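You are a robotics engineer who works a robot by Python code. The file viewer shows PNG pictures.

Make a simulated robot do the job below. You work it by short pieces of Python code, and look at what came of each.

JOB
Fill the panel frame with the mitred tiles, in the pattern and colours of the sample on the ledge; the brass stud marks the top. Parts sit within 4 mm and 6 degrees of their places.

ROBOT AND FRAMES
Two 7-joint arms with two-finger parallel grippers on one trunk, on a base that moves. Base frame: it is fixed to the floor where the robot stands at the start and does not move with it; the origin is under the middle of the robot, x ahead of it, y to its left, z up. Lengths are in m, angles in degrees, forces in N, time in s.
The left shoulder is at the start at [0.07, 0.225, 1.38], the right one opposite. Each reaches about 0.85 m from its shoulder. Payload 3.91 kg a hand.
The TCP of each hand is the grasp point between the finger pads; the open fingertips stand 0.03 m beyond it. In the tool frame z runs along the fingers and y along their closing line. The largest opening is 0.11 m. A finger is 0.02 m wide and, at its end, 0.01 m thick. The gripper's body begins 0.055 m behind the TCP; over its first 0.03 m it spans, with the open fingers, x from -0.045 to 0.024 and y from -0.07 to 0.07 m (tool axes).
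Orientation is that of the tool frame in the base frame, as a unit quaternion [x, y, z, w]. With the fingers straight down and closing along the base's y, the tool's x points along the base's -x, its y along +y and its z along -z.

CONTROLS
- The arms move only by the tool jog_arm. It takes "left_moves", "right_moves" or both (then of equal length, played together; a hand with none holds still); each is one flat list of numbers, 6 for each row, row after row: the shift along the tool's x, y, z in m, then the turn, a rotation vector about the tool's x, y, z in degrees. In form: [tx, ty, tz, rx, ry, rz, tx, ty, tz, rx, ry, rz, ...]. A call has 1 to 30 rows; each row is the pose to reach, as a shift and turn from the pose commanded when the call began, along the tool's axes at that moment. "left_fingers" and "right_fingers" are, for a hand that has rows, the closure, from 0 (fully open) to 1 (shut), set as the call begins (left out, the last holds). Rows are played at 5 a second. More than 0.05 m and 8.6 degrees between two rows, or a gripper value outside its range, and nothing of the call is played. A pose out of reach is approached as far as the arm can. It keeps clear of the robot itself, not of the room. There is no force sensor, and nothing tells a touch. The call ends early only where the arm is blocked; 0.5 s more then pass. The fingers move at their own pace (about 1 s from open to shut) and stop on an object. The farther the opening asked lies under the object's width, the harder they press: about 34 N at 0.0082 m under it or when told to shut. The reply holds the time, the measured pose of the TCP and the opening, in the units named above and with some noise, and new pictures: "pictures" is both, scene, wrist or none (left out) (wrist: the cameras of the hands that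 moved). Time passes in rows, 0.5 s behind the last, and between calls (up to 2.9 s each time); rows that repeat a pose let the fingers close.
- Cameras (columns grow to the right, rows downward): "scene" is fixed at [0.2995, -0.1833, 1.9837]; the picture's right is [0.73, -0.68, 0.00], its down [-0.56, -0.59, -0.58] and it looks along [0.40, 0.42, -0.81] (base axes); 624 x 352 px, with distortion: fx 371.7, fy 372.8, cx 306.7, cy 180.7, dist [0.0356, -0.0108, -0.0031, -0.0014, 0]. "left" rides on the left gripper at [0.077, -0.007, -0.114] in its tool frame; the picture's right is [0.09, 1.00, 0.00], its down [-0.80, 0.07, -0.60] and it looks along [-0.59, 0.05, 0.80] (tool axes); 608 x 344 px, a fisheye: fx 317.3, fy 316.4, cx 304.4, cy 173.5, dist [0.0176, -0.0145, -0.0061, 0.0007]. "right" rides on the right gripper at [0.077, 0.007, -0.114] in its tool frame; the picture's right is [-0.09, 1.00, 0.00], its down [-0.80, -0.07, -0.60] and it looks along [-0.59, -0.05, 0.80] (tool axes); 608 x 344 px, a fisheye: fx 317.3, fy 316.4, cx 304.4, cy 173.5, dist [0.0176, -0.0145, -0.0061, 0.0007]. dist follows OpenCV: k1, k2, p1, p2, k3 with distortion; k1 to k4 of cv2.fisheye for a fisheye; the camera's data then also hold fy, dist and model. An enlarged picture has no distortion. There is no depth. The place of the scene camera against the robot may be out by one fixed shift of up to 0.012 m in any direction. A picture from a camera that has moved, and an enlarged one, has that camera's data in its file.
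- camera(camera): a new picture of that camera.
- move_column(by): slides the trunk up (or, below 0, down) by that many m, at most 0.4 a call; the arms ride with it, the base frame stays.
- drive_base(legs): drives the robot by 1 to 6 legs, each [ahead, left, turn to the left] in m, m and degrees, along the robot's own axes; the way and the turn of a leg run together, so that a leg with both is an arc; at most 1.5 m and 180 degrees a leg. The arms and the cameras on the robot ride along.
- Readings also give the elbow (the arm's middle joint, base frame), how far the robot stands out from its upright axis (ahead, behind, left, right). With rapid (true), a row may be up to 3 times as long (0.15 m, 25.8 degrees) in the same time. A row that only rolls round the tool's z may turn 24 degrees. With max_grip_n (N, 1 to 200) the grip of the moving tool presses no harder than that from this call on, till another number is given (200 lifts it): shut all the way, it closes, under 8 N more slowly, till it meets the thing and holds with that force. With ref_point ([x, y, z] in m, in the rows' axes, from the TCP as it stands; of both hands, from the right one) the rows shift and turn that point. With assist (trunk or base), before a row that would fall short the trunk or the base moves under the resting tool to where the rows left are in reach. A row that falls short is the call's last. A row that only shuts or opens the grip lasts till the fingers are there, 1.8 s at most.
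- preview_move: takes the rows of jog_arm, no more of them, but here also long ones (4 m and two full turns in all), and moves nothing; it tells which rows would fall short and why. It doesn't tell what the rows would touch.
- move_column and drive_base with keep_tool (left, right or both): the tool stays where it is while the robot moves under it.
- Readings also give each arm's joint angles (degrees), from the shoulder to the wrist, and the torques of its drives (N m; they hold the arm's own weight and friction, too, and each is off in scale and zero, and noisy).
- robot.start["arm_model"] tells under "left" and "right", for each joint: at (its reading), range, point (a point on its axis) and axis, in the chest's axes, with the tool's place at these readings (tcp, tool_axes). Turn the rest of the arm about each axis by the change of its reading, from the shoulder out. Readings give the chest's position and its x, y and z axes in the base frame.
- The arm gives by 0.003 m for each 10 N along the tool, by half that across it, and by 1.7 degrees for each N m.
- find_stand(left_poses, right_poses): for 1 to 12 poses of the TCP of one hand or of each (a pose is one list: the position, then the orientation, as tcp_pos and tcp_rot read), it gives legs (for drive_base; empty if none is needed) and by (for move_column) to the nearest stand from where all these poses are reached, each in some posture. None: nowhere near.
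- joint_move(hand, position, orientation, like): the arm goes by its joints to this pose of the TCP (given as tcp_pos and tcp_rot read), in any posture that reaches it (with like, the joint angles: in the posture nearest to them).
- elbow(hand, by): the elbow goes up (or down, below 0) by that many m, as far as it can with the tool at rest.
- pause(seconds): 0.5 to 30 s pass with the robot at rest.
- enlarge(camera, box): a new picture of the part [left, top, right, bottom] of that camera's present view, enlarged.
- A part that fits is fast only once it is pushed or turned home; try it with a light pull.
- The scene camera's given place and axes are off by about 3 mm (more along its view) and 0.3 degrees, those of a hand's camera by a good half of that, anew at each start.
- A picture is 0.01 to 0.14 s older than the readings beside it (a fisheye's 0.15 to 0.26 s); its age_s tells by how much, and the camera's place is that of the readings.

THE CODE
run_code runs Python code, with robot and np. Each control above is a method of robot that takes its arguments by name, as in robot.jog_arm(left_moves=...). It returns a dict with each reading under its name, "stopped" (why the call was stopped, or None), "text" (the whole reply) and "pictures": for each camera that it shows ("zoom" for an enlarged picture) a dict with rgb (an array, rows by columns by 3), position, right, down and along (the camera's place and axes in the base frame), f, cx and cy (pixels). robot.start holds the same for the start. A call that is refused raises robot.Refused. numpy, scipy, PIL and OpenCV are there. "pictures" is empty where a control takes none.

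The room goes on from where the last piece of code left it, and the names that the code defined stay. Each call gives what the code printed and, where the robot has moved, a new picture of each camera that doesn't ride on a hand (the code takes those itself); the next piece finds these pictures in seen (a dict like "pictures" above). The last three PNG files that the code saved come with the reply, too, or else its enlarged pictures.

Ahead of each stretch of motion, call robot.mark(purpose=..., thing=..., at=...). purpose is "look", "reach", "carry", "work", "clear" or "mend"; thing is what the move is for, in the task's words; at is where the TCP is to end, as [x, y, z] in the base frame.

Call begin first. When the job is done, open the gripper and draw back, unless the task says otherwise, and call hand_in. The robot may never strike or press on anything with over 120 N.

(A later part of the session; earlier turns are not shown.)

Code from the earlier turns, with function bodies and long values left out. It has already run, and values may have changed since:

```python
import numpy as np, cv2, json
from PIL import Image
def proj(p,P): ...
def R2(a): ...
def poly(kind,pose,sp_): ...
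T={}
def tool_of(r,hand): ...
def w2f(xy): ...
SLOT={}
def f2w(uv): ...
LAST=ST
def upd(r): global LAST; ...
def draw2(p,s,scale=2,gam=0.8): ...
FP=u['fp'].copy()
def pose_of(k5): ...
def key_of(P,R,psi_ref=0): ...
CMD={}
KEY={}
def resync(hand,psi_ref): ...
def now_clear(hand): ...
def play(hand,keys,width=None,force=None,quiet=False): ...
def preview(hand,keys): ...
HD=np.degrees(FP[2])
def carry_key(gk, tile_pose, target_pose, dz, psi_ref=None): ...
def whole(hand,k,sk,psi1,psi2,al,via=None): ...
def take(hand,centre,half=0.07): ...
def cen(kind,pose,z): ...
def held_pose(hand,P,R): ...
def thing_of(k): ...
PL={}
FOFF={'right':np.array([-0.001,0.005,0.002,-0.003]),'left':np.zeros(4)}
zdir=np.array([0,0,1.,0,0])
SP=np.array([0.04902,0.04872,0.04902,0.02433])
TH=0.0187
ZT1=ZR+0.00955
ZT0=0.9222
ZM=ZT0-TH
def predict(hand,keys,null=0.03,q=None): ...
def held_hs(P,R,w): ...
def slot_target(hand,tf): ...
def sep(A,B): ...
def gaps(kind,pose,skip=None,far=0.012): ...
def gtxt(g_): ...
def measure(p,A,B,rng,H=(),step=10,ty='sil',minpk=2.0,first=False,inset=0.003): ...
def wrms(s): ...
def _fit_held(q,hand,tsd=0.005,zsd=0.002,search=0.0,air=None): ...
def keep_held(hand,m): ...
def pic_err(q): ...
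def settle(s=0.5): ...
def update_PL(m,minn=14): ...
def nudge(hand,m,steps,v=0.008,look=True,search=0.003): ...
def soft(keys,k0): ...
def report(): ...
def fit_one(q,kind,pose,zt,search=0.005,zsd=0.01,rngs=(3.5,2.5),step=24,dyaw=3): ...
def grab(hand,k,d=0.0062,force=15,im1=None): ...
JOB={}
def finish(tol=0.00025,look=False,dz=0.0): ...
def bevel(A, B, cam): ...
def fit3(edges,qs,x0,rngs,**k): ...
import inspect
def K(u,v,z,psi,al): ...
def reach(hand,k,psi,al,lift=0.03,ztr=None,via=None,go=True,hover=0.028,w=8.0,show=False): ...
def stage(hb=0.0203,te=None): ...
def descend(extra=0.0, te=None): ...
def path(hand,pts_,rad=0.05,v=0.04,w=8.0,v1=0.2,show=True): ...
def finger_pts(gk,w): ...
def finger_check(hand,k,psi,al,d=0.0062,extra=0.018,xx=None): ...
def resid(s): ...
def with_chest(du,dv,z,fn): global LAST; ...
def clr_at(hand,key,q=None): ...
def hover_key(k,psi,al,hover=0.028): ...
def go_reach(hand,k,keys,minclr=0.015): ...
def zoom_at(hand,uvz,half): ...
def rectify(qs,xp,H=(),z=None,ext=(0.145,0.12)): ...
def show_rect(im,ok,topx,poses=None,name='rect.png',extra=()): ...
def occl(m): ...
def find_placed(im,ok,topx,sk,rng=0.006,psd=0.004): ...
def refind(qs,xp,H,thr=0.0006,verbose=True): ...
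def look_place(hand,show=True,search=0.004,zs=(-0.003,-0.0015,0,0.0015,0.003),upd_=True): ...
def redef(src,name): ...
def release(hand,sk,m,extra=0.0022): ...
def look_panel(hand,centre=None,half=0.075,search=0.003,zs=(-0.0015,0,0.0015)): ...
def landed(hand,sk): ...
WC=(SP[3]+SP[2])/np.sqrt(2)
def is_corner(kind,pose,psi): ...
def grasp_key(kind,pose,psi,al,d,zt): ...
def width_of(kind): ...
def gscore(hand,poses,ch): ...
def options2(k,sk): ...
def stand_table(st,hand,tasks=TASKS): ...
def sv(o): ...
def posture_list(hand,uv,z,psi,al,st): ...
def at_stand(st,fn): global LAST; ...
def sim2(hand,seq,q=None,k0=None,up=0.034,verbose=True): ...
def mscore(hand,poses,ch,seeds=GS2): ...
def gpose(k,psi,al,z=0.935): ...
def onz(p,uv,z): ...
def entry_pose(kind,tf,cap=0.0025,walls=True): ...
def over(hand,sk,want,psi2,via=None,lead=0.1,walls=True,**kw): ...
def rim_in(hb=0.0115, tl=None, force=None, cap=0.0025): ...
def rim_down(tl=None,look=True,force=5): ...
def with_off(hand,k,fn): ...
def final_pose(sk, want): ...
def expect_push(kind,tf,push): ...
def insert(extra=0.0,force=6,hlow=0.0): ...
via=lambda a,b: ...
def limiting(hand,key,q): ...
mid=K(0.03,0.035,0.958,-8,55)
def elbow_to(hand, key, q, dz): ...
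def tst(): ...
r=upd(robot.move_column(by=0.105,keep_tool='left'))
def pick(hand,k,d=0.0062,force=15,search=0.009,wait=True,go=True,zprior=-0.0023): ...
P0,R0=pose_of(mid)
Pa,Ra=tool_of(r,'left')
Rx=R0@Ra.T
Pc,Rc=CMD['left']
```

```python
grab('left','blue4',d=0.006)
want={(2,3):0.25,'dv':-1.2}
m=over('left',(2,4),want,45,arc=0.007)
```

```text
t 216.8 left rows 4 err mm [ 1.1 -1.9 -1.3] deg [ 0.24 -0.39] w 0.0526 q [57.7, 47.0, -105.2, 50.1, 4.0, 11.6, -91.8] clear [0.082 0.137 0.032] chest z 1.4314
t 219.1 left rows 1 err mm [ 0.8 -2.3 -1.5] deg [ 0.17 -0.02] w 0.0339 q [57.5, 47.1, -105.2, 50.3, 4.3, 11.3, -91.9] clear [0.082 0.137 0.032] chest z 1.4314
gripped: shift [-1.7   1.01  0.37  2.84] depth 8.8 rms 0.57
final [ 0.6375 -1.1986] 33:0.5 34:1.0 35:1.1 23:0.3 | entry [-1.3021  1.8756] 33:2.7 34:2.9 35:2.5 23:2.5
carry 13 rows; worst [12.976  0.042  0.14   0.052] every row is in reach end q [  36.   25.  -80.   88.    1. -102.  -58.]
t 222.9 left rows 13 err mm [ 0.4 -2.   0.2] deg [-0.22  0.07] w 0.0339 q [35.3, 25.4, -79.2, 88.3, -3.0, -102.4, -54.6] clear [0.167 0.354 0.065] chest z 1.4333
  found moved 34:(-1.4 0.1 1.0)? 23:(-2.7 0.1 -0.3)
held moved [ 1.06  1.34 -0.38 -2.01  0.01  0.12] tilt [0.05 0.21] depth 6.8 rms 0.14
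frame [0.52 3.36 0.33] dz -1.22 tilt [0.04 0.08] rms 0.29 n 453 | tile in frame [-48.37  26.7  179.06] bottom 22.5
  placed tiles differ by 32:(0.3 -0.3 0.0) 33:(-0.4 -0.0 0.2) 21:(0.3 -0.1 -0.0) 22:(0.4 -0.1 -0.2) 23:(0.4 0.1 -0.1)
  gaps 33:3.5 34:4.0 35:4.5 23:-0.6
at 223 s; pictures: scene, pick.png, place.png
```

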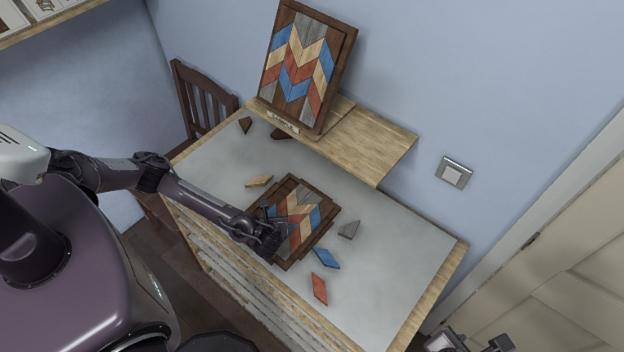

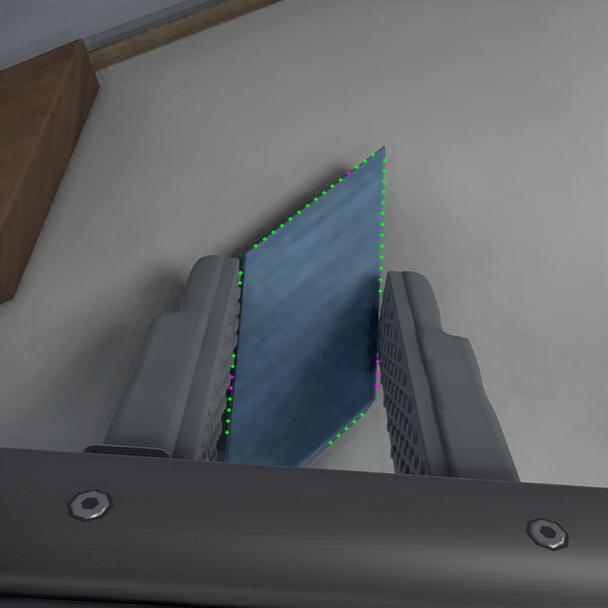

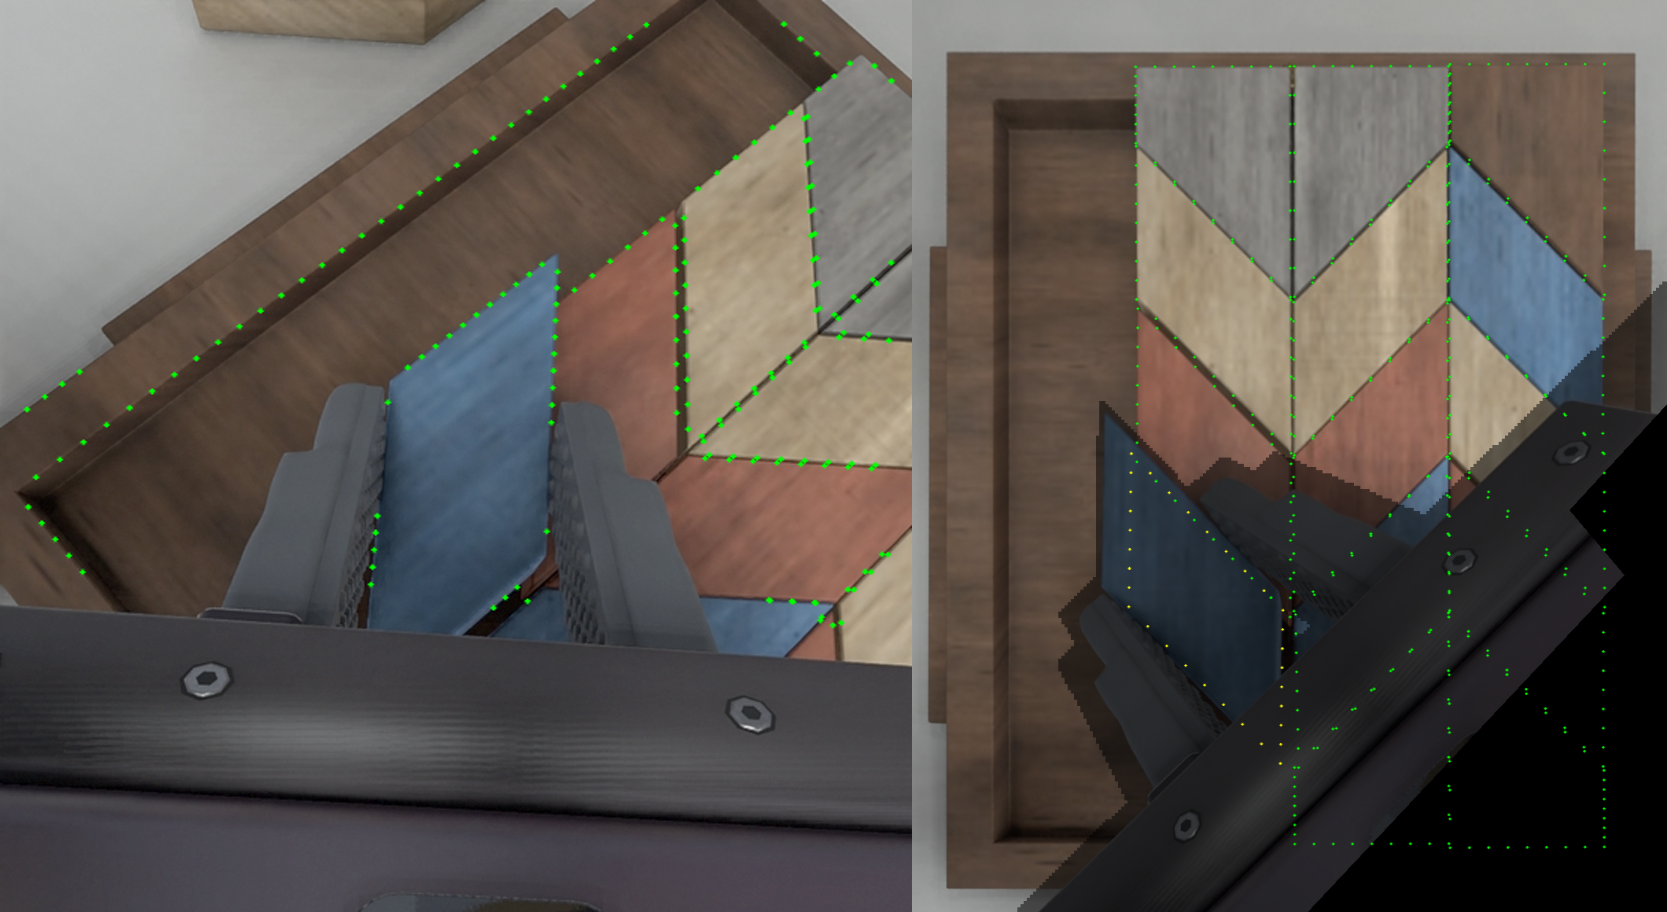

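```python
def expect_push(kind,tf,push,col=None):
    movers=[(kind,tf)]
    for sk in push:
        n=0;d_=np.array([0.0001*np.sign(JOB['sk'][1]-sk[1]),0,0]) if sk[0]==JOB['sk'][0] else np.array([0,-0.0001,0])
        while min(sep(poly(kd,p_,SP),poly(PL[sk]['kind'],PL[sk]['pose'],SP)) for kd,p_ in movers)<-0.00005 and n<60: PL[sk]['pose']+=d_;n+=1
        if n: PL[sk]['sd']=0.0007;PL[sk]['fresh']=False
        movers.append((PL[sk]['kind'],PL[sk]['pose']))
report()
JOB['want']={'du':0.2,'dv':-1.1,'push':[(2,3),(3,3),(3,4)]}
tf=final_pose((2,4),JOB['want']);print((tf-SLOT[(2,4)]['pose'])*1000,gtxt(gaps('\\',tf)))
m=insert(force=7)
```

```text
(2, 1) greyC off 0.2 -0.4 mm 0.1 deg | far:0.5 31:1.3 32:1.8 22:0.6
(2, 2) cream3 off 0.1 -0.6 mm 0.2 deg | 31:1.5 32:0.9 33:1.6 21:0.6 23:1.8
(2, 3) red1 off -2.0 -0.7 mm -0.4 deg | 32:2.6 33:0.8 34:1.7 22:1.8
(3, 1) greyD off 0.4 -1.1 mm 0.0 deg | far:0.4 41:0.5 42:0.6 32:0.6 21:1.3 22:1.5
(3, 2) cream1 off -0.3 -0.8 mm 0.3 deg | 41:2.2 43:0.6 42:0.4 31:0.6 33:0.4 21:1.8 22:0.9 23:2.6
(3, 3) red2 off -0.2 -0.8 mm 0.1 deg | 44:0.9 43:0.7 42:1.5 32:0.4 34:-0.1 22:1.6 23:0.8
(3, 4) blue2 off 0.1 -1.4 mm 1.2 deg | 45:1.3 44:-0.1 43:1.6 33:-0.1 35:-0.9 23:1.7
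(3, 5) brownG off 0.5 -1.2 mm 0.2 deg | near:1.2 45:0.2 44:0.4 34:-0.9
(4, 1) brownH off 1.0 -0.9 mm 0.1 deg | far:-0.3 right:-0.5 42:1.1 31:0.5 32:2.2
(4, 2) blue1 off 0.4 -0.5 mm -0.1 deg | right:-0.0 41:1.1 43:0.0 31:0.6 32:0.4 33:1.5
(4, 3) cream2 off 0.9 -0.8 mm 0.2 deg | right:-0.5 44:1.3 42:0.0 32:0.6 33:0.7 34:1.6
(4, 4) red4 off 0.0 -0.6 mm -0.1 deg | right:-0.1 45:0.7 43:1.3 33:0.9 34:-0.1 35:0.4
(4, 5) greyF off -0.6 -0.8 mm 0.3 deg | near:0.1 right:-0.4 44:0.7 34:1.3 35:0.2
[ 0.1995 -1.0973  0.    ] 33:0.7 34:1.0 35:0.9 23:-1.5
t 224.6 left rows 4 err mm [-1.4 -1.9 -0.1] deg [-0.12 -0.02] w 0.0343 q [35.0, 23.5, -79.9, 84.8, -2.7, -101.5, -53.3] clear [0.175 0.356 0.051] chest z 1.4333
  found moved 23:(-1.9 -0.4 0.3)
held moved [ 0.07  0.08 -0.05 -0.17  0.01  0.05] tilt [0.08 0.32] depth 6.7 rms 0.16
frame [0.9  3.09 0.38] dz -1.49 tilt [0.03 0.04] rms 0.36 n 450 | tile in frame [-49.74  24.18 180.01] bottom 8.2
  placed tiles differ by 22:(0.3 -0.0 -0.1) 23:(0.3 -0.0 0.3)
  gaps 33:1.2 34:1.6 35:1.2 23:-0.1
  commanded [ -1.13  -2.95 -14.4 ] missed by [-0.24  0.42  0.11 -0.01] F [-0.7 -0.5  0.6]
at 225 s; pictures: scene, place.png
```

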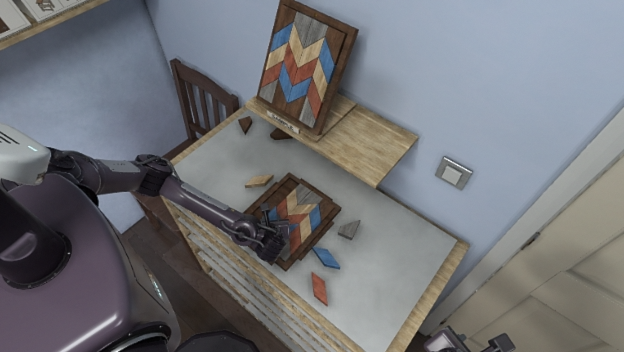

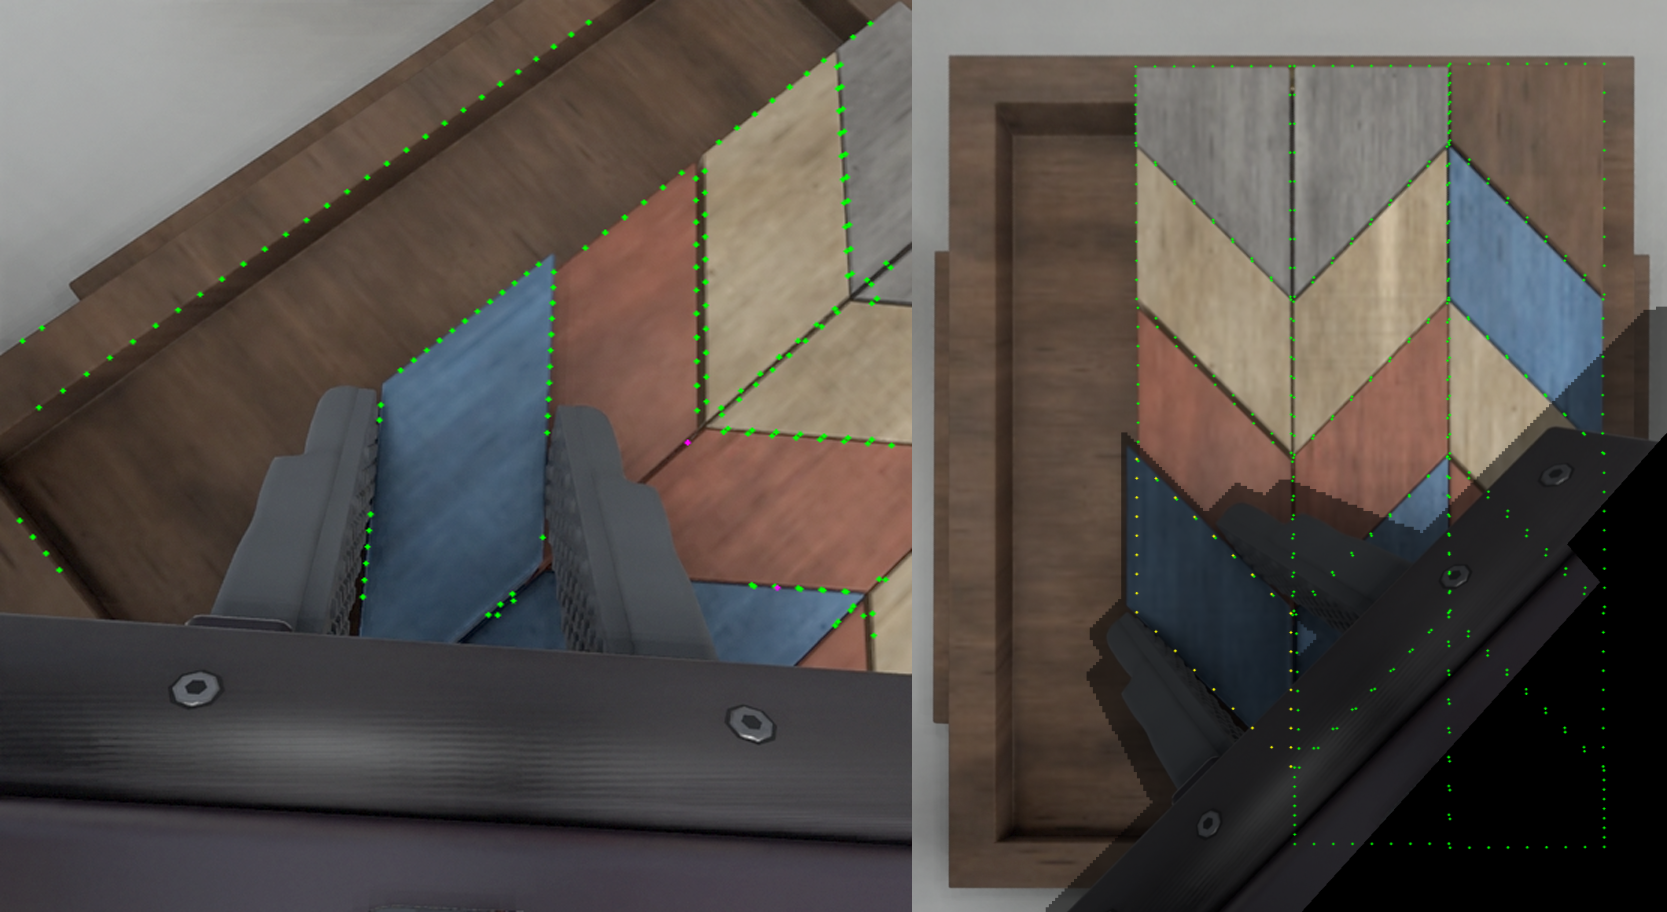

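```python
release('left',(2,4),JOB['m'])
def hand_pts(key,w):
    P,R=pose_of(key);A=[[x,y,z] for x in(-0.045,0.024) for y in(-0.072,0.072) for z in(-0.055,-0.085)]
    F=[[x,s_*(w/2+y),z] for s_ in(1,-1) for (z,y) in((0.03,0.011),(0.0,0.016),(-0.055,0.02)) for x in(-0.0125,0.0125)]
    C=[[x,y,z] for x in(0.06,0.10) for y in(-0.03,0.02) for z in(-0.10,-0.145)]
    return [np.array([np.r_[w2f(p),p[2]] for p in np.array(S)@R.T+P]) for S in(A,F,C)]
print(np.round([w2f(v) for v in poly('Q',T['brownB']['pose'],SP)],4).tolist())
for al in (42,46,50):
    gk=grasp_key('Q',T['brownB']['pose'],-43+HD,al,0.0065,ZT0);print(al,w2f(gk[:2]),gk[3]-HD,[round(p[:,0].max(),4) for p in hand_pts(gk,WC+0.012)],'low body',hand_pts(gk,0.06)[0][:,2].min(),finger_check('left','brownB',-43,al,extra=0.012))
wp=K(0.12,0.24,0.957,-25,48)
for z_ in (1.22,1.25,1.28):
  for al in (44,48):
    gk=grasp_key('Q',T['brownB']['pose'],-43+HD,al,0.0065,ZT0)
    pr=with_chest(0,0,z_,lambda:predict('left',np.vstack([[wp]*3,np.linspace(wp,gk+0.022*zdir,8)[1:],gk]),q=[90,70,-110,95,-25,5,-95]));print(z_,al,pr[:,:4].min(0).round(3),pr[-1,5:].round())
```

```text
t 226.0 left rows 1 err mm [-1.6 -2.  -0.1] deg [-0.28  0.05] w 0.038 q [35.1, 23.6, -80.0, 85.0, -2.6, -101.4, -53.2] clear [0.176 0.356 0.05 ] chest z 1.4333
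[[0.2815, 0.2945], [0.2325, 0.2931], [0.2332, 0.2688], [0.2836, 0.2212]]
42 [0.2634 0.276 ] -43.32475504836834 [np.float64(0.2895), np.float64(0.3047), np.float64(0.2799)] low body 0.955113173639839 {'frame': np.float64(124.3)}
46 [0.2638 0.2756] -43.32475504836834 [np.float64(0.2856), np.float64(0.3044), np.float64(0.2717)] low body 0.9492093985769928 {'frame': np.float64(124.2)}
50 [0.2642 0.2751] -43.32475504836834 [np.float64(0.2819), np.float64(0.304), np.float64(0.2636)] low body 0.9431423690926323 {'frame': np.float64(124.1)}
1.22 44 [ 1.    22.36   0.045  0.039] [  84.   42. -112.   24.  -30.   46. -109.]
1.22 48 [ 1.    26.879  0.045  0.043] [  83.   45. -107.   29.  -27.   44. -108.]
1.25 44 [ 1.    17.13   0.045  0.039] [  80.   39. -113.   19.  -24.   48. -105.]
1.25 48 [ 1.    21.379  0.045  0.043] [  78.   42. -108.   23.  -21.   46. -106.]
1.28 44 [1.    6.634 0.045 0.039] [  73.   33. -119.    9.   -9.   54.  -92.]
1.28 48 [ 1.    10.314  0.045  0.043] [  72.   36. -111.   12.  -12.   51.  -99.]
at 226 s; pictures: scene
```

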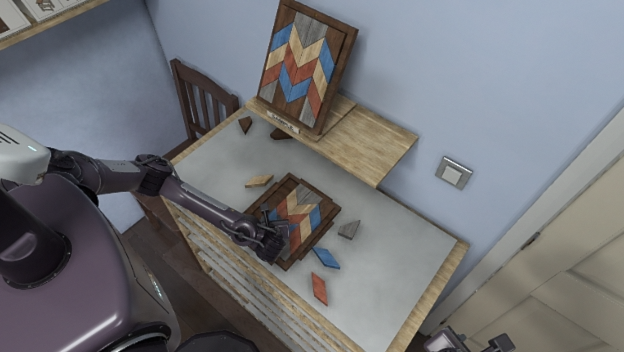

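```python
k0=KEY['left'];wp=K(0.13,0.235,0.957,-28,50)
keys=path('left',[k0+0.024*zdir,wp],rad=[0.02],v1=0.2)
gk=grasp_key('Q',T['brownB']['pose'],-43+HD,50,0.0065,ZT0)
robot.mark(purpose='reach',thing=thing_of('brownB'),at=[float(c_) for c_ in pose_of(gk)[0]])
if predict('left',keys)[:,2].min()>0.025:
    play('left',keys,width=WC+0.011)
    r=upd(robot.move_column(by=-0.195,keep_tool='left'));print(r['stopped'],r['t'],r['chest position'],r['left_joint angles'],now_clear('left'),now_clear('right'))
    print((key_of(*tool_of(r,'left'),KEY['left'][3])-KEY['left'])*[1000,1000,1000,1,1]);resync('right',KEY['right'][3]);print(w2f(KEY['right'][:2]),KEY['right'])
```

```text
12 rows; worst [ 1.    12.565  0.044  0.198  0.069] every row is in reach end q [  63.   63. -111.   73.    6.    3.  -92.]
[-0.047  0.028] 0.95 45 49 [12.565  0.165  0.353  0.069] [  35.   25.  -78.   88.   -3. -102.  -55.]
[-0.032  0.045] 0.956 39 49 [17.497  0.154  0.347  0.075] [ 36.  31. -79.  92.  -5. -98. -57.]
[-0.014  0.067] 0.956 31 50 [25.595  0.141  0.337  0.075] [ 39.  38. -83.  96.  -8. -89. -58.]
[0.005 0.089] 0.956 24 50 [34.941  0.127  0.325  0.075] [ 45.  44. -89.  98.  -9. -80. -58.]
[0.023 0.111] 0.956 16 50 [45.061  0.113  0.309  0.075] [ 53.  50. -99.  99.  -6. -70. -60.]
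[0.042 0.132] 0.956 8 50 [38.632  0.099  0.293  0.075] [  60.   54. -108.   99.    0.  -59.  -65.]
[0.061 0.154] 0.957 1 50 [34.147  0.084  0.275  0.075] [  63.   58. -113.   97.    5.  -47.  -73.]
[0.079 0.176] 0.957 -7 50 [33.069  0.069  0.256  0.075] [  64.   61. -114.   93.    7.  -34.  -79.]
[0.098 0.197] 0.957 -15 50 [33.356  0.056  0.236  0.075] [  64.   63. -114.   87.    8.  -21.  -84.]
[0.113 0.215] 0.957 -21 50 [34.226  0.047  0.219  0.075] [  64.   64. -113.   82.    7.  -10.  -88.]
[0.124 0.227] 0.957 -25 50 [35.318  0.044  0.207  0.075] [  64.   64. -112.   77.    7.   -2.  -90.]
[0.13  0.235] 0.957 -28 50 [36.49   0.046  0.198  0.075] [  63.   63. -111.   73.    6.    3.  -92.]
t 229.3 left rows 12 err mm [-2.8 -2.  -1.2] deg [ 0.25 -0.39] w 0.0631 q [66.8, 63.5, -116.0, 75.5, 7.7, 1.1, -90.1] clear [0.046 0.201 0.074] chest z 1.4325
None 232.8 [0.1344, 0.2177, 1.2379] [92.4, 82.5, -108.2, 98.8, -24.4, -1.5, -91.3] [0.044 0.199 0.076] [0.379 0.432 0.151]
[-0.5602 -2.0584  1.0682  0.2412 -0.2409]
[-0.1271 -0.5821] [  0.625   -0.2734   1.0212 -10.311   40.0486]
at 233 s; pictures: scene
```

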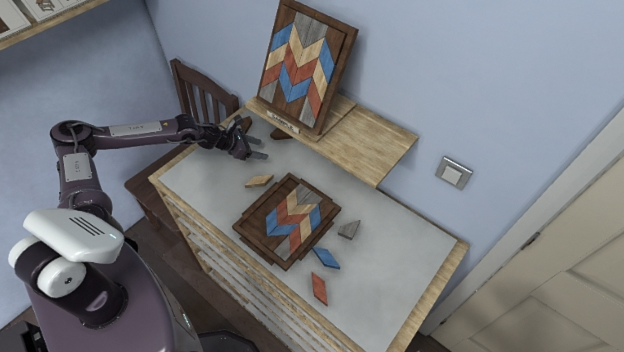

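```python
p0=T['brownB']['pose']+[0.001,0.003,0]
q=take('left',cen('Q',p0,ZT0),0.085);xx,s=fit_one(q,'Q',p0,ZT0-0.002,search=0.008,zsd=0.002,step=16,rngs=(5,3,2))
print(np.round((xx-np.r_[T['brownB']['pose'],ZT0])*[1000,1000,57.3,1000],2),s.rms,np.round([w2f(v) for v in poly('Q',xx[:3],SP)],4).tolist())
im=draw2(q,s,2,0.5)
for u_,c_ in ((0.28,(0,255,255)),(0.29,(255,255,0)),(0.30,(255,0,0)),(0.31,(255,0,255))):
    for v_ in np.arange(0.15,0.42,0.01):
        p=(proj(q,np.r_[f2w([u_,v_]),ZM-0.003+xx[3]-ZT0])[0]+0.5)*2-0.5;cv2.circle(im,(int(p[0]),int(p[1])),2,c_,-1)
Image.fromarray(im).save('z.png')
```

```text
[-1.4   3.82  0.78  0.02] 0.218959044455031 [[0.2804, 0.2988], [0.2314, 0.2967], [0.2325, 0.2724], [0.2836, 0.2255]]
at 233 s; pictures: z.png
```

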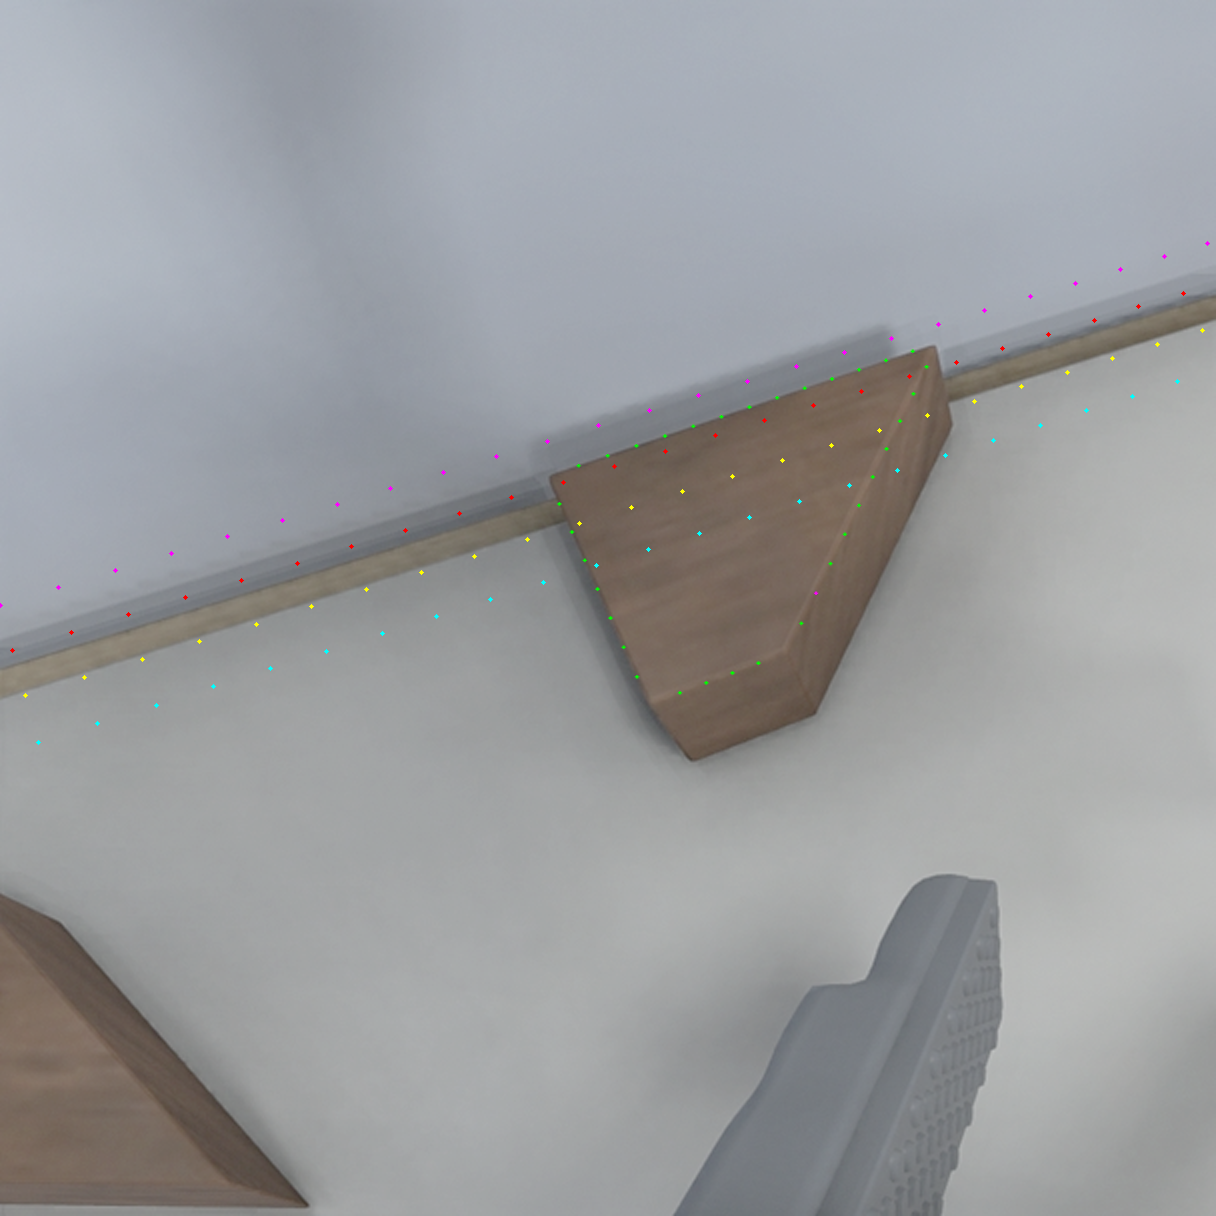

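```python
T['brownB']['pose']=xx[:3]+[0.001,0,0]
gk=grasp_key('Q',T['brownB']['pose'],-43+HD,53,0.0068,ZT0);hv=gk+0.022*zdir;hv[:2]-=0.010*R2(FP[2])[:,0]
b=hv.copy();b[:2]-=(hv-KEY['left'])[:2]*0.25;b[2]=0.948;b[3]=hv[3]+3
keys=path('left',[b,hv],rad=[0.03],v1=0.12)
print([round(p[:,0].max(),4) for p in hand_pts(hv,WC+0.009)])
pr=predict('left',keys)
assert preview('left',keys)=='every row is in reach' and pr[:,2].min()>0.025
robot.mark(purpose='reach',thing=thing_of('brownB'),at=[float(c_) for c_ in pose_of(gk)[0]])
play('left',keys,width=WC+0.009);settle()
q=take('left',cen('Q',T['brownB']['pose'],ZT0),0.07);xx,s=fit_one(q,'Q',T['brownB']['pose'],ZT0-0.0015,search=0.007,zsd=0.004,step=16,rngs=(5,3,2))
print(np.round((xx-np.r_[T['brownB']['pose'],ZT0])*[1000,1000,57.3,1000],2),s.rms,np.round([w2f(v) for v in poly('Q',xx[:3],SP)],4).tolist())
T['brownB']['seen']=xx;T['brownB']['q']=q
im=draw2(q,s,2,0.5)
for u_,c_ in ((0.29,(255,255,0)),(0.30,(255,0,0)),(0.31,(255,0,255))):
    for v_ in np.arange(0.15,0.42,0.01):
        p=(proj(q,np.r_[f2w([u_,v_]),ZM-0.003+xx[3]-ZT0])[0]+0.5)*2-0.5;cv2.circle(im,(int(p[0]),int(p[1])),2,c_,-1)
Image.fromarray(im).save('z.png')
```

```text
6 rows; worst [ 1.    39.217  0.05   0.058  0.051] every row is in reach end q [  82.   53. -106.   41.  -18.   40. -104.]
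[0.147 0.241] 0.955 -30 51 [39.476  0.05   0.179  0.073] [  91.   79. -108.   92.  -23.    4.  -94.]
[0.174 0.251] 0.953 -33 51 [40.207  0.06   0.149  0.069] [  89.   75. -107.   82.  -21.   12.  -97.]
[0.207 0.262] 0.949 -37 52 [40.709  0.074  0.113  0.064] [  87.   68. -106.   69.  -20.   22. -100.]
[0.231 0.27 ] 0.945 -40 53 [40.953  0.086  0.085  0.059] [  85.   62. -106.   57.  -19.   30. -102.]
[0.247 0.276] 0.94 -42 53 [40.905  0.095  0.067  0.054] [  83.   57. -106.   47.  -18.   36. -103.]
[0.255 0.279] 0.937 -43 53 [39.217  0.099  0.058  0.051] [  82.   53. -106.   41.  -18.   40. -104.]
[np.float64(0.2684), np.float64(0.2926), np.float64(0.2472)]
t 235.1 left rows 6 err mm [ 0.2 -1.3 -1.4] deg [ 0.09 -0.07] w 0.0665 q [83.8, 55.5, -108.8, 45.4, -16.4, 38.0, -101.8] clear [0.099 0.058 0.05 ] chest z 1.2383
[ 1.45  0.81 -0.16 -2.43] 0.321967375205477 [[0.283, 0.2992], [0.234, 0.2973], [0.235, 0.273], [0.2859, 0.226]]
at 236 s; pictures: scene, z.png
```

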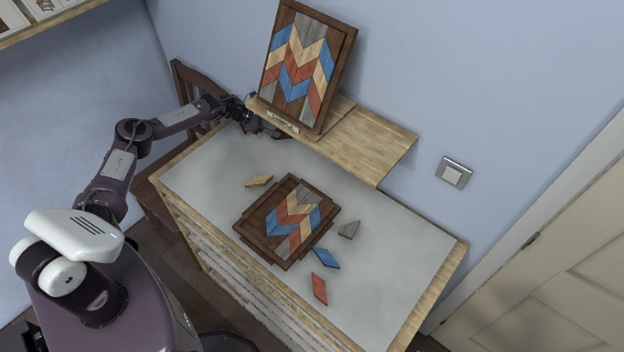

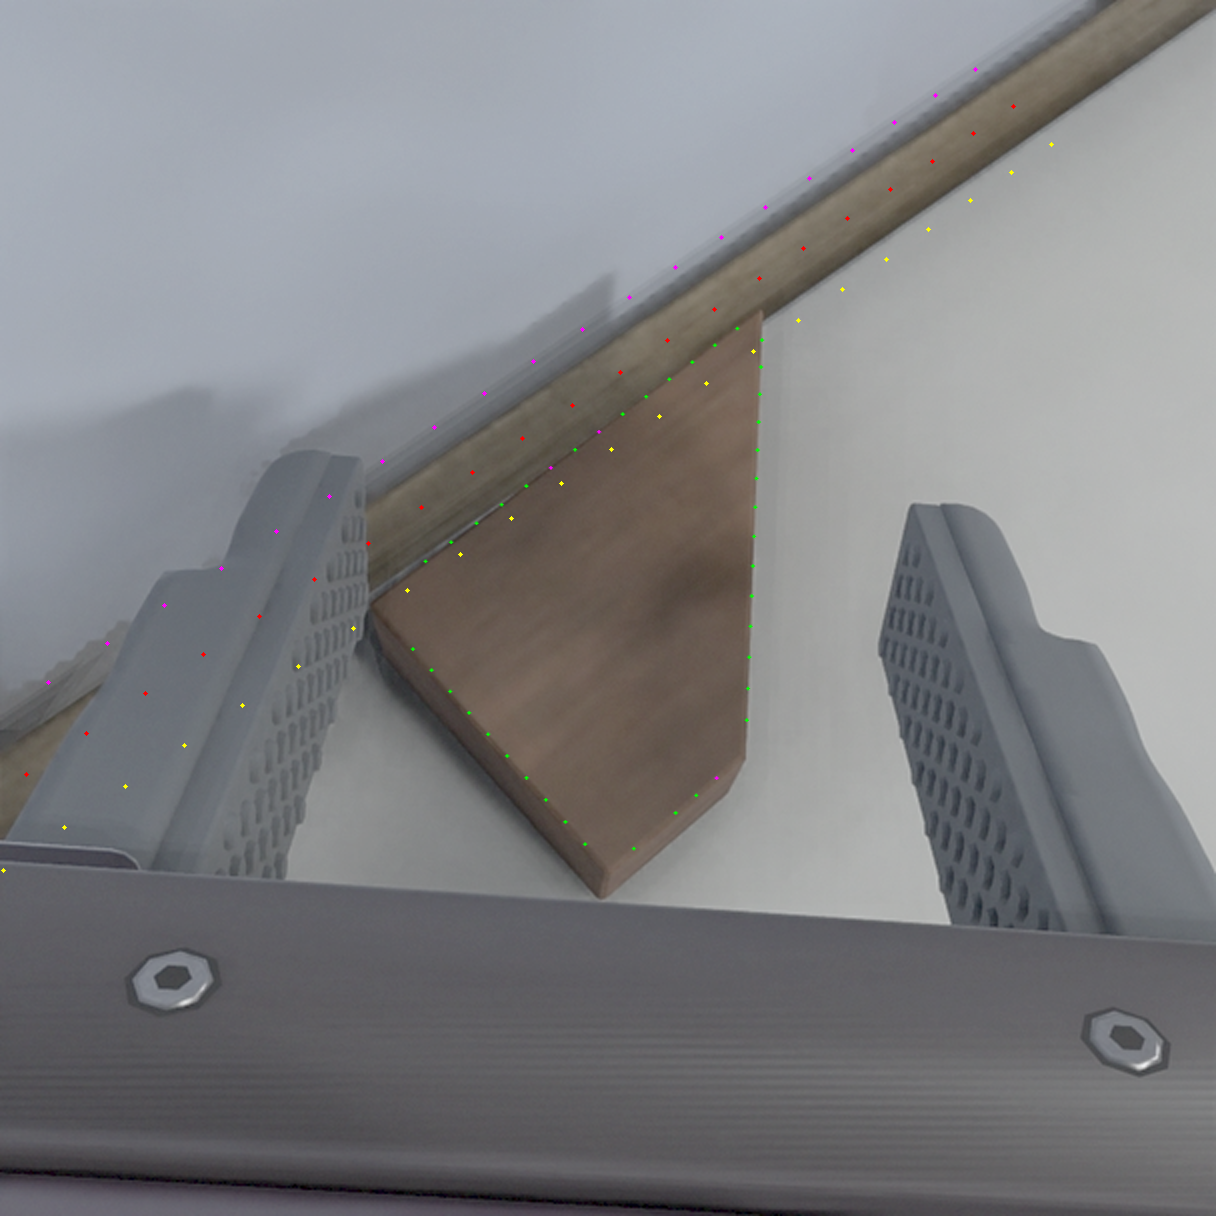

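```python
print(LAST['left_grip_width'])
src=inspect.getsource(grab).replace("def grab(hand,k,d=0.0062,force=15,im1=None):","def grab(hand,k,d=0.0062,force=15,im1=None,shift=(0,0)):").replace("gk[3]+=(q['cmd']-q['key'])[3]","gk[3]+=(q['cmd']-q['key'])[3];gk[:2]+=R2(np.radians(gk[3]))@np.array(shift)");redef(src,'grab')
if LAST['left_grip_width']<0.0625: grab('left','brownB',d=0.0066,shift=(-0.0012,-0.0007))
```

```text
0.0611
t 237.3 left rows 4 err mm [-1.5 -1.   0.1] deg [ 0.31 -0.07] w 0.0611 q [79.1, 50.1, -107.9, 36.1, -13.3, 41.6, -101.1] clear [0.117 0.05  0.027] chest z 1.2383
t 238.6 left rows 1 err mm [-1.3 -1.2 -0.5] deg [-0.13 -0.34] w 0.0511 q [79.0, 49.5, -108.1, 34.9, -13.3, 42.6, -101.1] clear [0.118 0.049 0.027] chest z 1.2383
gripped: shift [ 0.42 -0.91 -0.46 -0.21] depth 6.4 rms 0.37
at 239 s; pictures: scene, pick.png
```

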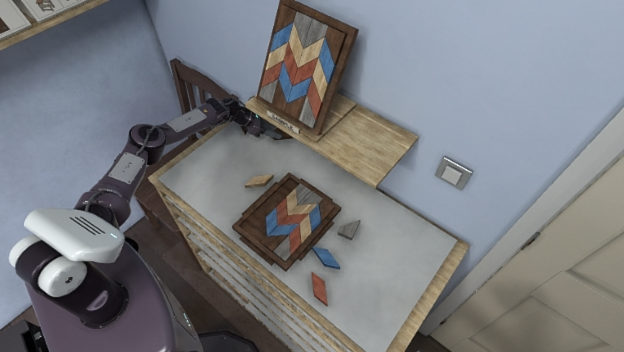

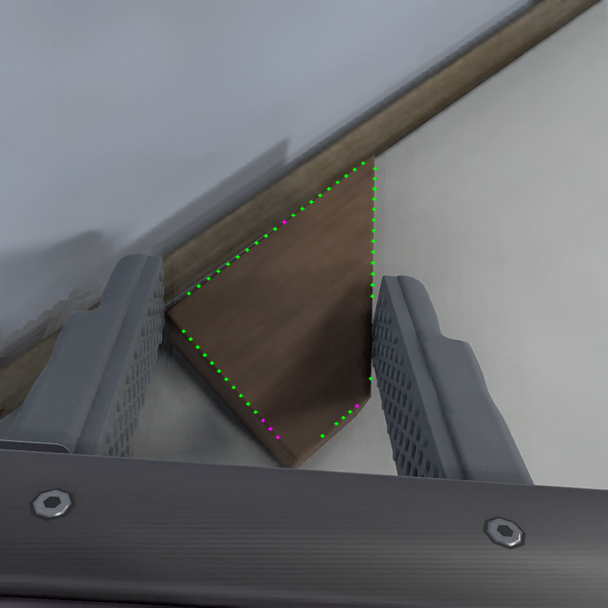

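```python
k0=KEY['left']
want={'near':0.9,'dv':-1.3,'push':[(2,4),(2,3),(3,5)]};tf=final_pose((2,5),want);te=entry_pose('Q',tf,walls=False);print(gtxt(gaps('Q',tf)),(te-tf)*1000,gtxt(gaps('Q',te)))
hp=held_pose('left',*pose_of(k0));tp=slot_target('left',te);hv=carry_key(k0,hp[:3],tp,ZT1+TH+0.005-hp[3],45+HD);print(w2f(hv[:2]),hv)
a=k0+0.018*zdir;a[:2]-=0.004*R2(FP[2])[:,0];b=K(0.19,0.25,0.952,-40,53);mid=K(-0.05,0.07,0.96,-8,53)
keys=path('left',[a,b,mid],rad=[0.012,0.05],v1=0.2);qm=predict('left',keys)[-1,5:]
rest=np.linspace(mid,hv,10)[1:]
print('same height',predict('left',rest,q=qm)[[3,6,8]].round(),preview('left',np.vstack([keys,rest,hv-0.018*zdir]))[:200])
qq=qm
for z_ in np.linspace(1.24,1.444,8): qq=with_chest(0,0,z_,lambda:predict('left',[mid],q=qq))[-1,5:]
print('raised',qq.round(),with_chest(0,0,1.444,lambda:predict('left',np.vstack([rest,hv-0.018*zdir]),q=qq))[[3,6,8,9]].round())
print(LAST['trunk travel left (down, up)'])
```

```text
near:0.9 34:2.0 35:0.5 24:0.0 [-1.5304  1.9711 -0.0162] near:-0.6 34:4.1 35:2.5 24:2.5
[-0.106  0.034] [ 0.5639  0.3401  0.9491 52.9085 53.    ]
13 rows; worst [1.    5.88  0.048 0.054 0.044] every row is in reach end q [ 73.  68. -92. 138. -48. -65. -42.]
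[0.259 0.278] 0.93 -43 53 [36.68   0.105  0.054  0.044] [  81.   52. -108.   39.  -15.   41. -102.]
[0.234 0.268] 0.939 -42 53 [40.272  0.09   0.08   0.053] [  84.   60. -107.   54.  -18.   32. -102.]
[0.202 0.254] 0.947 -40 53 [41.884  0.074  0.114  0.061] [  85.   68. -105.   69.  -19.   23. -102.]
[0.171 0.235] 0.952 -37 53 [43.456  0.058  0.149  0.066] [  85.   74. -104.   82.  -20.   14.  -99.]
[0.142 0.214] 0.954 -34 53 [44.563  0.048  0.183  0.067] [  84.   79. -102.   94.  -19.    4.  -96.]
[0.113 0.193] 0.955 -30 53 [40.424  0.054  0.216  0.068] [  83.   82. -102.  104.  -19.   -6.  -92.]
[0.085 0.171] 0.956 -26 53 [31.675  0.071  0.249  0.069] [  82.   84. -101.  112.  -19.  -16.  -88.]
[0.056 0.149] 0.956 -22 53 [23.948  0.094  0.282  0.07 ] [  81.   84. -101.  120.  -19.  -26.  -84.]
[0.027 0.128] 0.957 -18 53 [17.228  0.119  0.315  0.071] [  79.   84. -101.  127.  -19.  -36.  -79.]
[-0.002  0.106] 0.958 -14 53 [11.704  0.145  0.344  0.072] [  78.   81. -101.  132.  -22.  -47.  -73.]
[-0.024  0.089] 0.959 -11 53 [8.169 0.167 0.368 0.073] [ 77.  77. -99. 136. -27. -56. -65.]
[-0.04   0.077] 0.96 -9 53 [6.401 0.183 0.384 0.073] [ 76.  73. -97. 138. -36. -62. -54.]
[-0.05  0.07] 0.96 -8 53 [5.88  0.192 0.394 0.074] [ 73.  68. -92. 138. -48. -65. -42.]
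same height [[   1.    7.    0.    0.   -0.   11.   30.  -31.  132.  -59. -108.  -60.]
 [   0.    0.    0.    0.    0.   24.   30.  -52.  126.  -29. -115.  -62.]
 [   0.    0.    0.    0.    0.   34.   27.  -65.  121.  -10. -115.  -63.]] left hand would fall short: row 23 (row 23: the arm would meet the robot's body; short by 0.018 m and 0.0 degrees; the last pose is in reach with the trunk moved by -0.05 m; with assist the robot look
raised [  58.   50. -126.  107.   42.  -57.  -99.] [[   1.   20.    0.    0.    0.   55.   32. -127.  100.   61.  -88.  -98.]
 [   1.   11.    0.    0.    0.   51.   25. -119.   94.   50. -104.  -83.]
 [   1.    3.    0.    0.    0.   46.   21. -110.   88.   43. -112.  -76.]
 [   1.    6.    0.    0.    0.   43.   20. -108.   85.   40. -109.  -74.]]
[-0.733, 0.207]
at 239 s; pictures: scene
```

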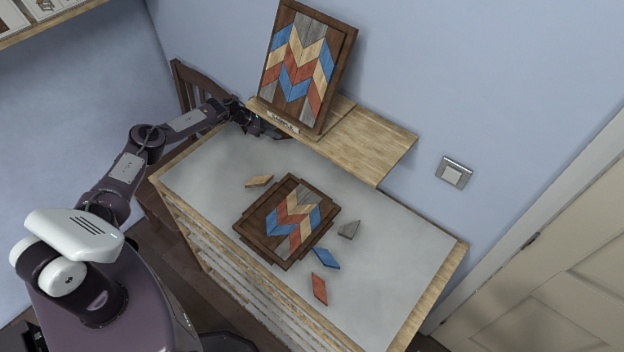

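```python
mid=K(0.03,0.13,0.957,-18,53)
keys=path('left',[a,b,mid],rad=[0.012,0.05],v1=0.2,show=False)
robot.mark(purpose='carry',thing=thing_of('brownB'),at=[float(c_) for c_ in pose_of(hv-0.024*zdir)[0]])
play('left',keys)
r=upd(robot.move_column(by=0.203,keep_tool='left'));print(r['stopped'],r['t'],r['chest position'],r['left_joint angles'],r['trunk travel left (down, up)'],r['left_grip_width'])
print((key_of(*tool_of(r,'left'),KEY['left'][3])-KEY['left'])*[1000,1000,1000,1,1]);resync('right',KEY['right'][3])
keys=path('left',[np.r_[hv[:2],KEY['left'][2],hv[3:]],hv],rad=[0.02],v1=0.12)
for dpsi,du in ((0,0),(2,-0.004),(4,-0.01)):
    e=hv-0.018*zdir;e[3]+=dpsi;e[:2]+=du*R2(FP[2])[:,0];print(dpsi,du,preview('left',np.vstack([keys,e]))[:220])
```

```text
10 rows; worst [ 1.    17.83   0.048  0.055  0.044] every row is in reach end q [  79.   84. -100.  126.  -19.  -36.  -79.]
t 241.6 left rows 10 err mm [ 0.5 -2.2 -1.9] deg [-0.08 -0.04] w 0.0511 q [82.9, 83.9, -104.6, 127.1, -18.8, -36.2, -79.5] clear [0.117 0.311 0.069] chest z 1.2376
None 245.4 [0.134, 0.2174, 1.4402] [65.4, 60.3, -125.3, 99.3, 23.6, -32.9, -91.1] [-0.936, 0.004] 0.0511
[-0.0502 -2.3754 -2.1693  0.0338 -0.0877]
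11 rows; worst [1.    3.635 0.125 0.321 0.063] every row is in reach end q [  45.   23. -106.   90.   35. -111.  -70.]
[0.022 0.124] 0.957 -14 53 [25.742  0.125  0.321  0.071] [  62.   60. -121.  100.   23.  -38.  -91.]
[0.01  0.116] 0.957 -9 53 [28.862  0.137  0.335  0.071] [  58.   58. -118.  102.   26.  -46.  -91.]
[-0.006  0.104] 0.957 -1 53 [31.249  0.152  0.351  0.071] [  55.   54. -116.  103.   30.  -57.  -91.]
[-0.022  0.093] 0.957 6 53 [32.007  0.167  0.367  0.071] [  52.   49. -115.  104.   36.  -67.  -91.]
[-0.038  0.082] 0.957 14 53 [30.682  0.18   0.381  0.071] [  52.   43. -116.  102.   41.  -78.  -91.]
[-0.054  0.071] 0.957 21 53 [26.932  0.193  0.393  0.071] [  53.   37. -118.  101.   44.  -88.  -88.]
[-0.07   0.059] 0.957 29 53 [17.903  0.205  0.401  0.071] [  52.   32. -116.   98.   44.  -97.  -83.]
[-0.085  0.049] 0.957 36 53 [10.744  0.214  0.408  0.071] [  50.   28. -114.   96.   42. -104.  -79.]
[-0.097  0.041] 0.957 41 53 [6.121 0.222 0.412 0.071] [  48.   25. -110.   93.   40. -109.  -75.]
[-0.104  0.035] 0.955 44 53 [3.635 0.226 0.415 0.069] [  46.   24. -108.   92.   37. -111.  -72.]
[-0.106  0.034] 0.949 45 53 [4.027 0.229 0.415 0.063] [  45.   23. -106.   90.   35. -111.  -70.]
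0 0 every row is in reach
2 -0.004 every row is in reach
4 -0.01 every row is in reach
at 245 s; pictures: scene
```

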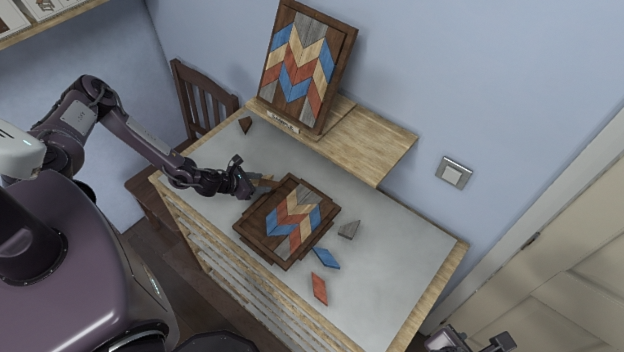

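```python
JOB.update(hand='left',sk=(2,5),want=want)
play('left',keys);settle()
m=JOB['m']=look_place('left',search=0.008,zs=(-0.0045,-0.003,-0.0015,0,0.0015,0.003,0.0045));report()
```

```text
t 247.9 left rows 11 err mm [-1.  -2.2 -0.7] deg [-0.21  0.04] w 0.0514 q [46.1, 22.3, -109.0, 90.8, 39.0, -112.2, -72.5] clear [0.231 0.417 0.062] chest z 1.4392
grain shift [-0.   -0.01  0.14] corr 0.65
  found moved 34:(0.8 0.9 -0.8) 35:(-1.5 0.6 1.3)
held moved [-0.   -0.01  0.14  0.    0.    0.  ] tilt [0.45 0.3 ] depth 6.4 rms 0.00
frame [1.08 4.53 0.78] dz -1.09 tilt [0.1  0.13] rms 0.34 n 532 | tile in frame [-112.96   25.63   -0.54] bottom 24.8
  placed tiles differ by 41:(0.4 0.2 -0.2) 44:(0.8 0.8 0.0) 43:(0.3 0.3 -0.1) 32:(0.4 0.1 0.1) 33:(0.5 -0.2 0.3) 34:(0.6 -0.2 -0.3) 21:(0.3 0.1 0.0) 22:(0.4 0.1 -0.1) 23:(0.3 -0.0 -0.4) 24:(0.5 0.1 0.2)
  gaps near:-0.9 34:4.4 35:1.6 24:2.2
(2, 1) greyC off 0.5 -0.3 mm 0.1 deg | far:0.2 31:1.2 32:1.8 22:0.4
(2, 2) cream3 off 0.5 -0.6 mm 0.1 deg | 31:1.4 32:0.9 33:1.8 21:0.4 23:1.5
(2, 3) red1 off -1.4 -1.2 mm -0.1 deg | 32:2.0 33:0.5 34:0.5 22:1.5 24:-0.3
(2, 4) blue4 off 0.3 -0.6 mm 0.1 deg | 33:1.3 34:1.0 35:2.1 23:-0.3
(3, 1) greyD off 0.5 -1.0 mm 0.0 deg | far:0.3 41:0.4 42:0.7 32:0.5 21:1.2 22:1.4
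(3, 2) cream1 off -0.0 -0.8 mm 0.3 deg | 41:2.1 43:0.4 42:0.3 31:0.5 33:0.5 21:1.8 22:0.9 23:2.0
(3, 3) red2 off 0.1 -0.9 mm 0.3 deg | 44:0.6 43:0.4 42:1.3 32:0.5 34:-0.5 22:1.8 23:0.5 24:1.3
(3, 4) blue2 off 1.4 -0.9 mm 0.2 deg | 45:2.4 44:0.0 43:0.8 33:-0.5 35:0.6 23:0.5 24:1.0
(3, 5) brownG off -1.0 -0.6 mm 1.4 deg | near:-0.8 45:0.7 44:2.5 34:0.6 24:2.1
(4, 1) brownH off 1.3 -0.8 mm -0.1 deg | far:-0.6 right:-0.3 42:1.2 31:0.4 32:2.1
(4, 2) blue1 off 0.5 -0.4 mm -0.2 deg | right:0.1 41:1.2 43:-0.2 31:0.7 32:0.3 33:1.3
(4, 3) cream2 off 1.1 -0.7 mm 0.2 deg | right:-0.3 44:1.3 42:-0.2 32:0.4 33:0.4 34:0.8
(4, 4) red4 off 0.4 -0.2 mm -0.1 deg | right:0.2 45:0.8 43:1.3 33:0.6 34:0.0 35:2.5
(4, 5) greyF off -0.6 -0.8 mm 0.3 deg | near:0.1 right:-0.4 44:0.8 34:2.4 35:0.7
at 248 s; pictures: scene, place.png
```

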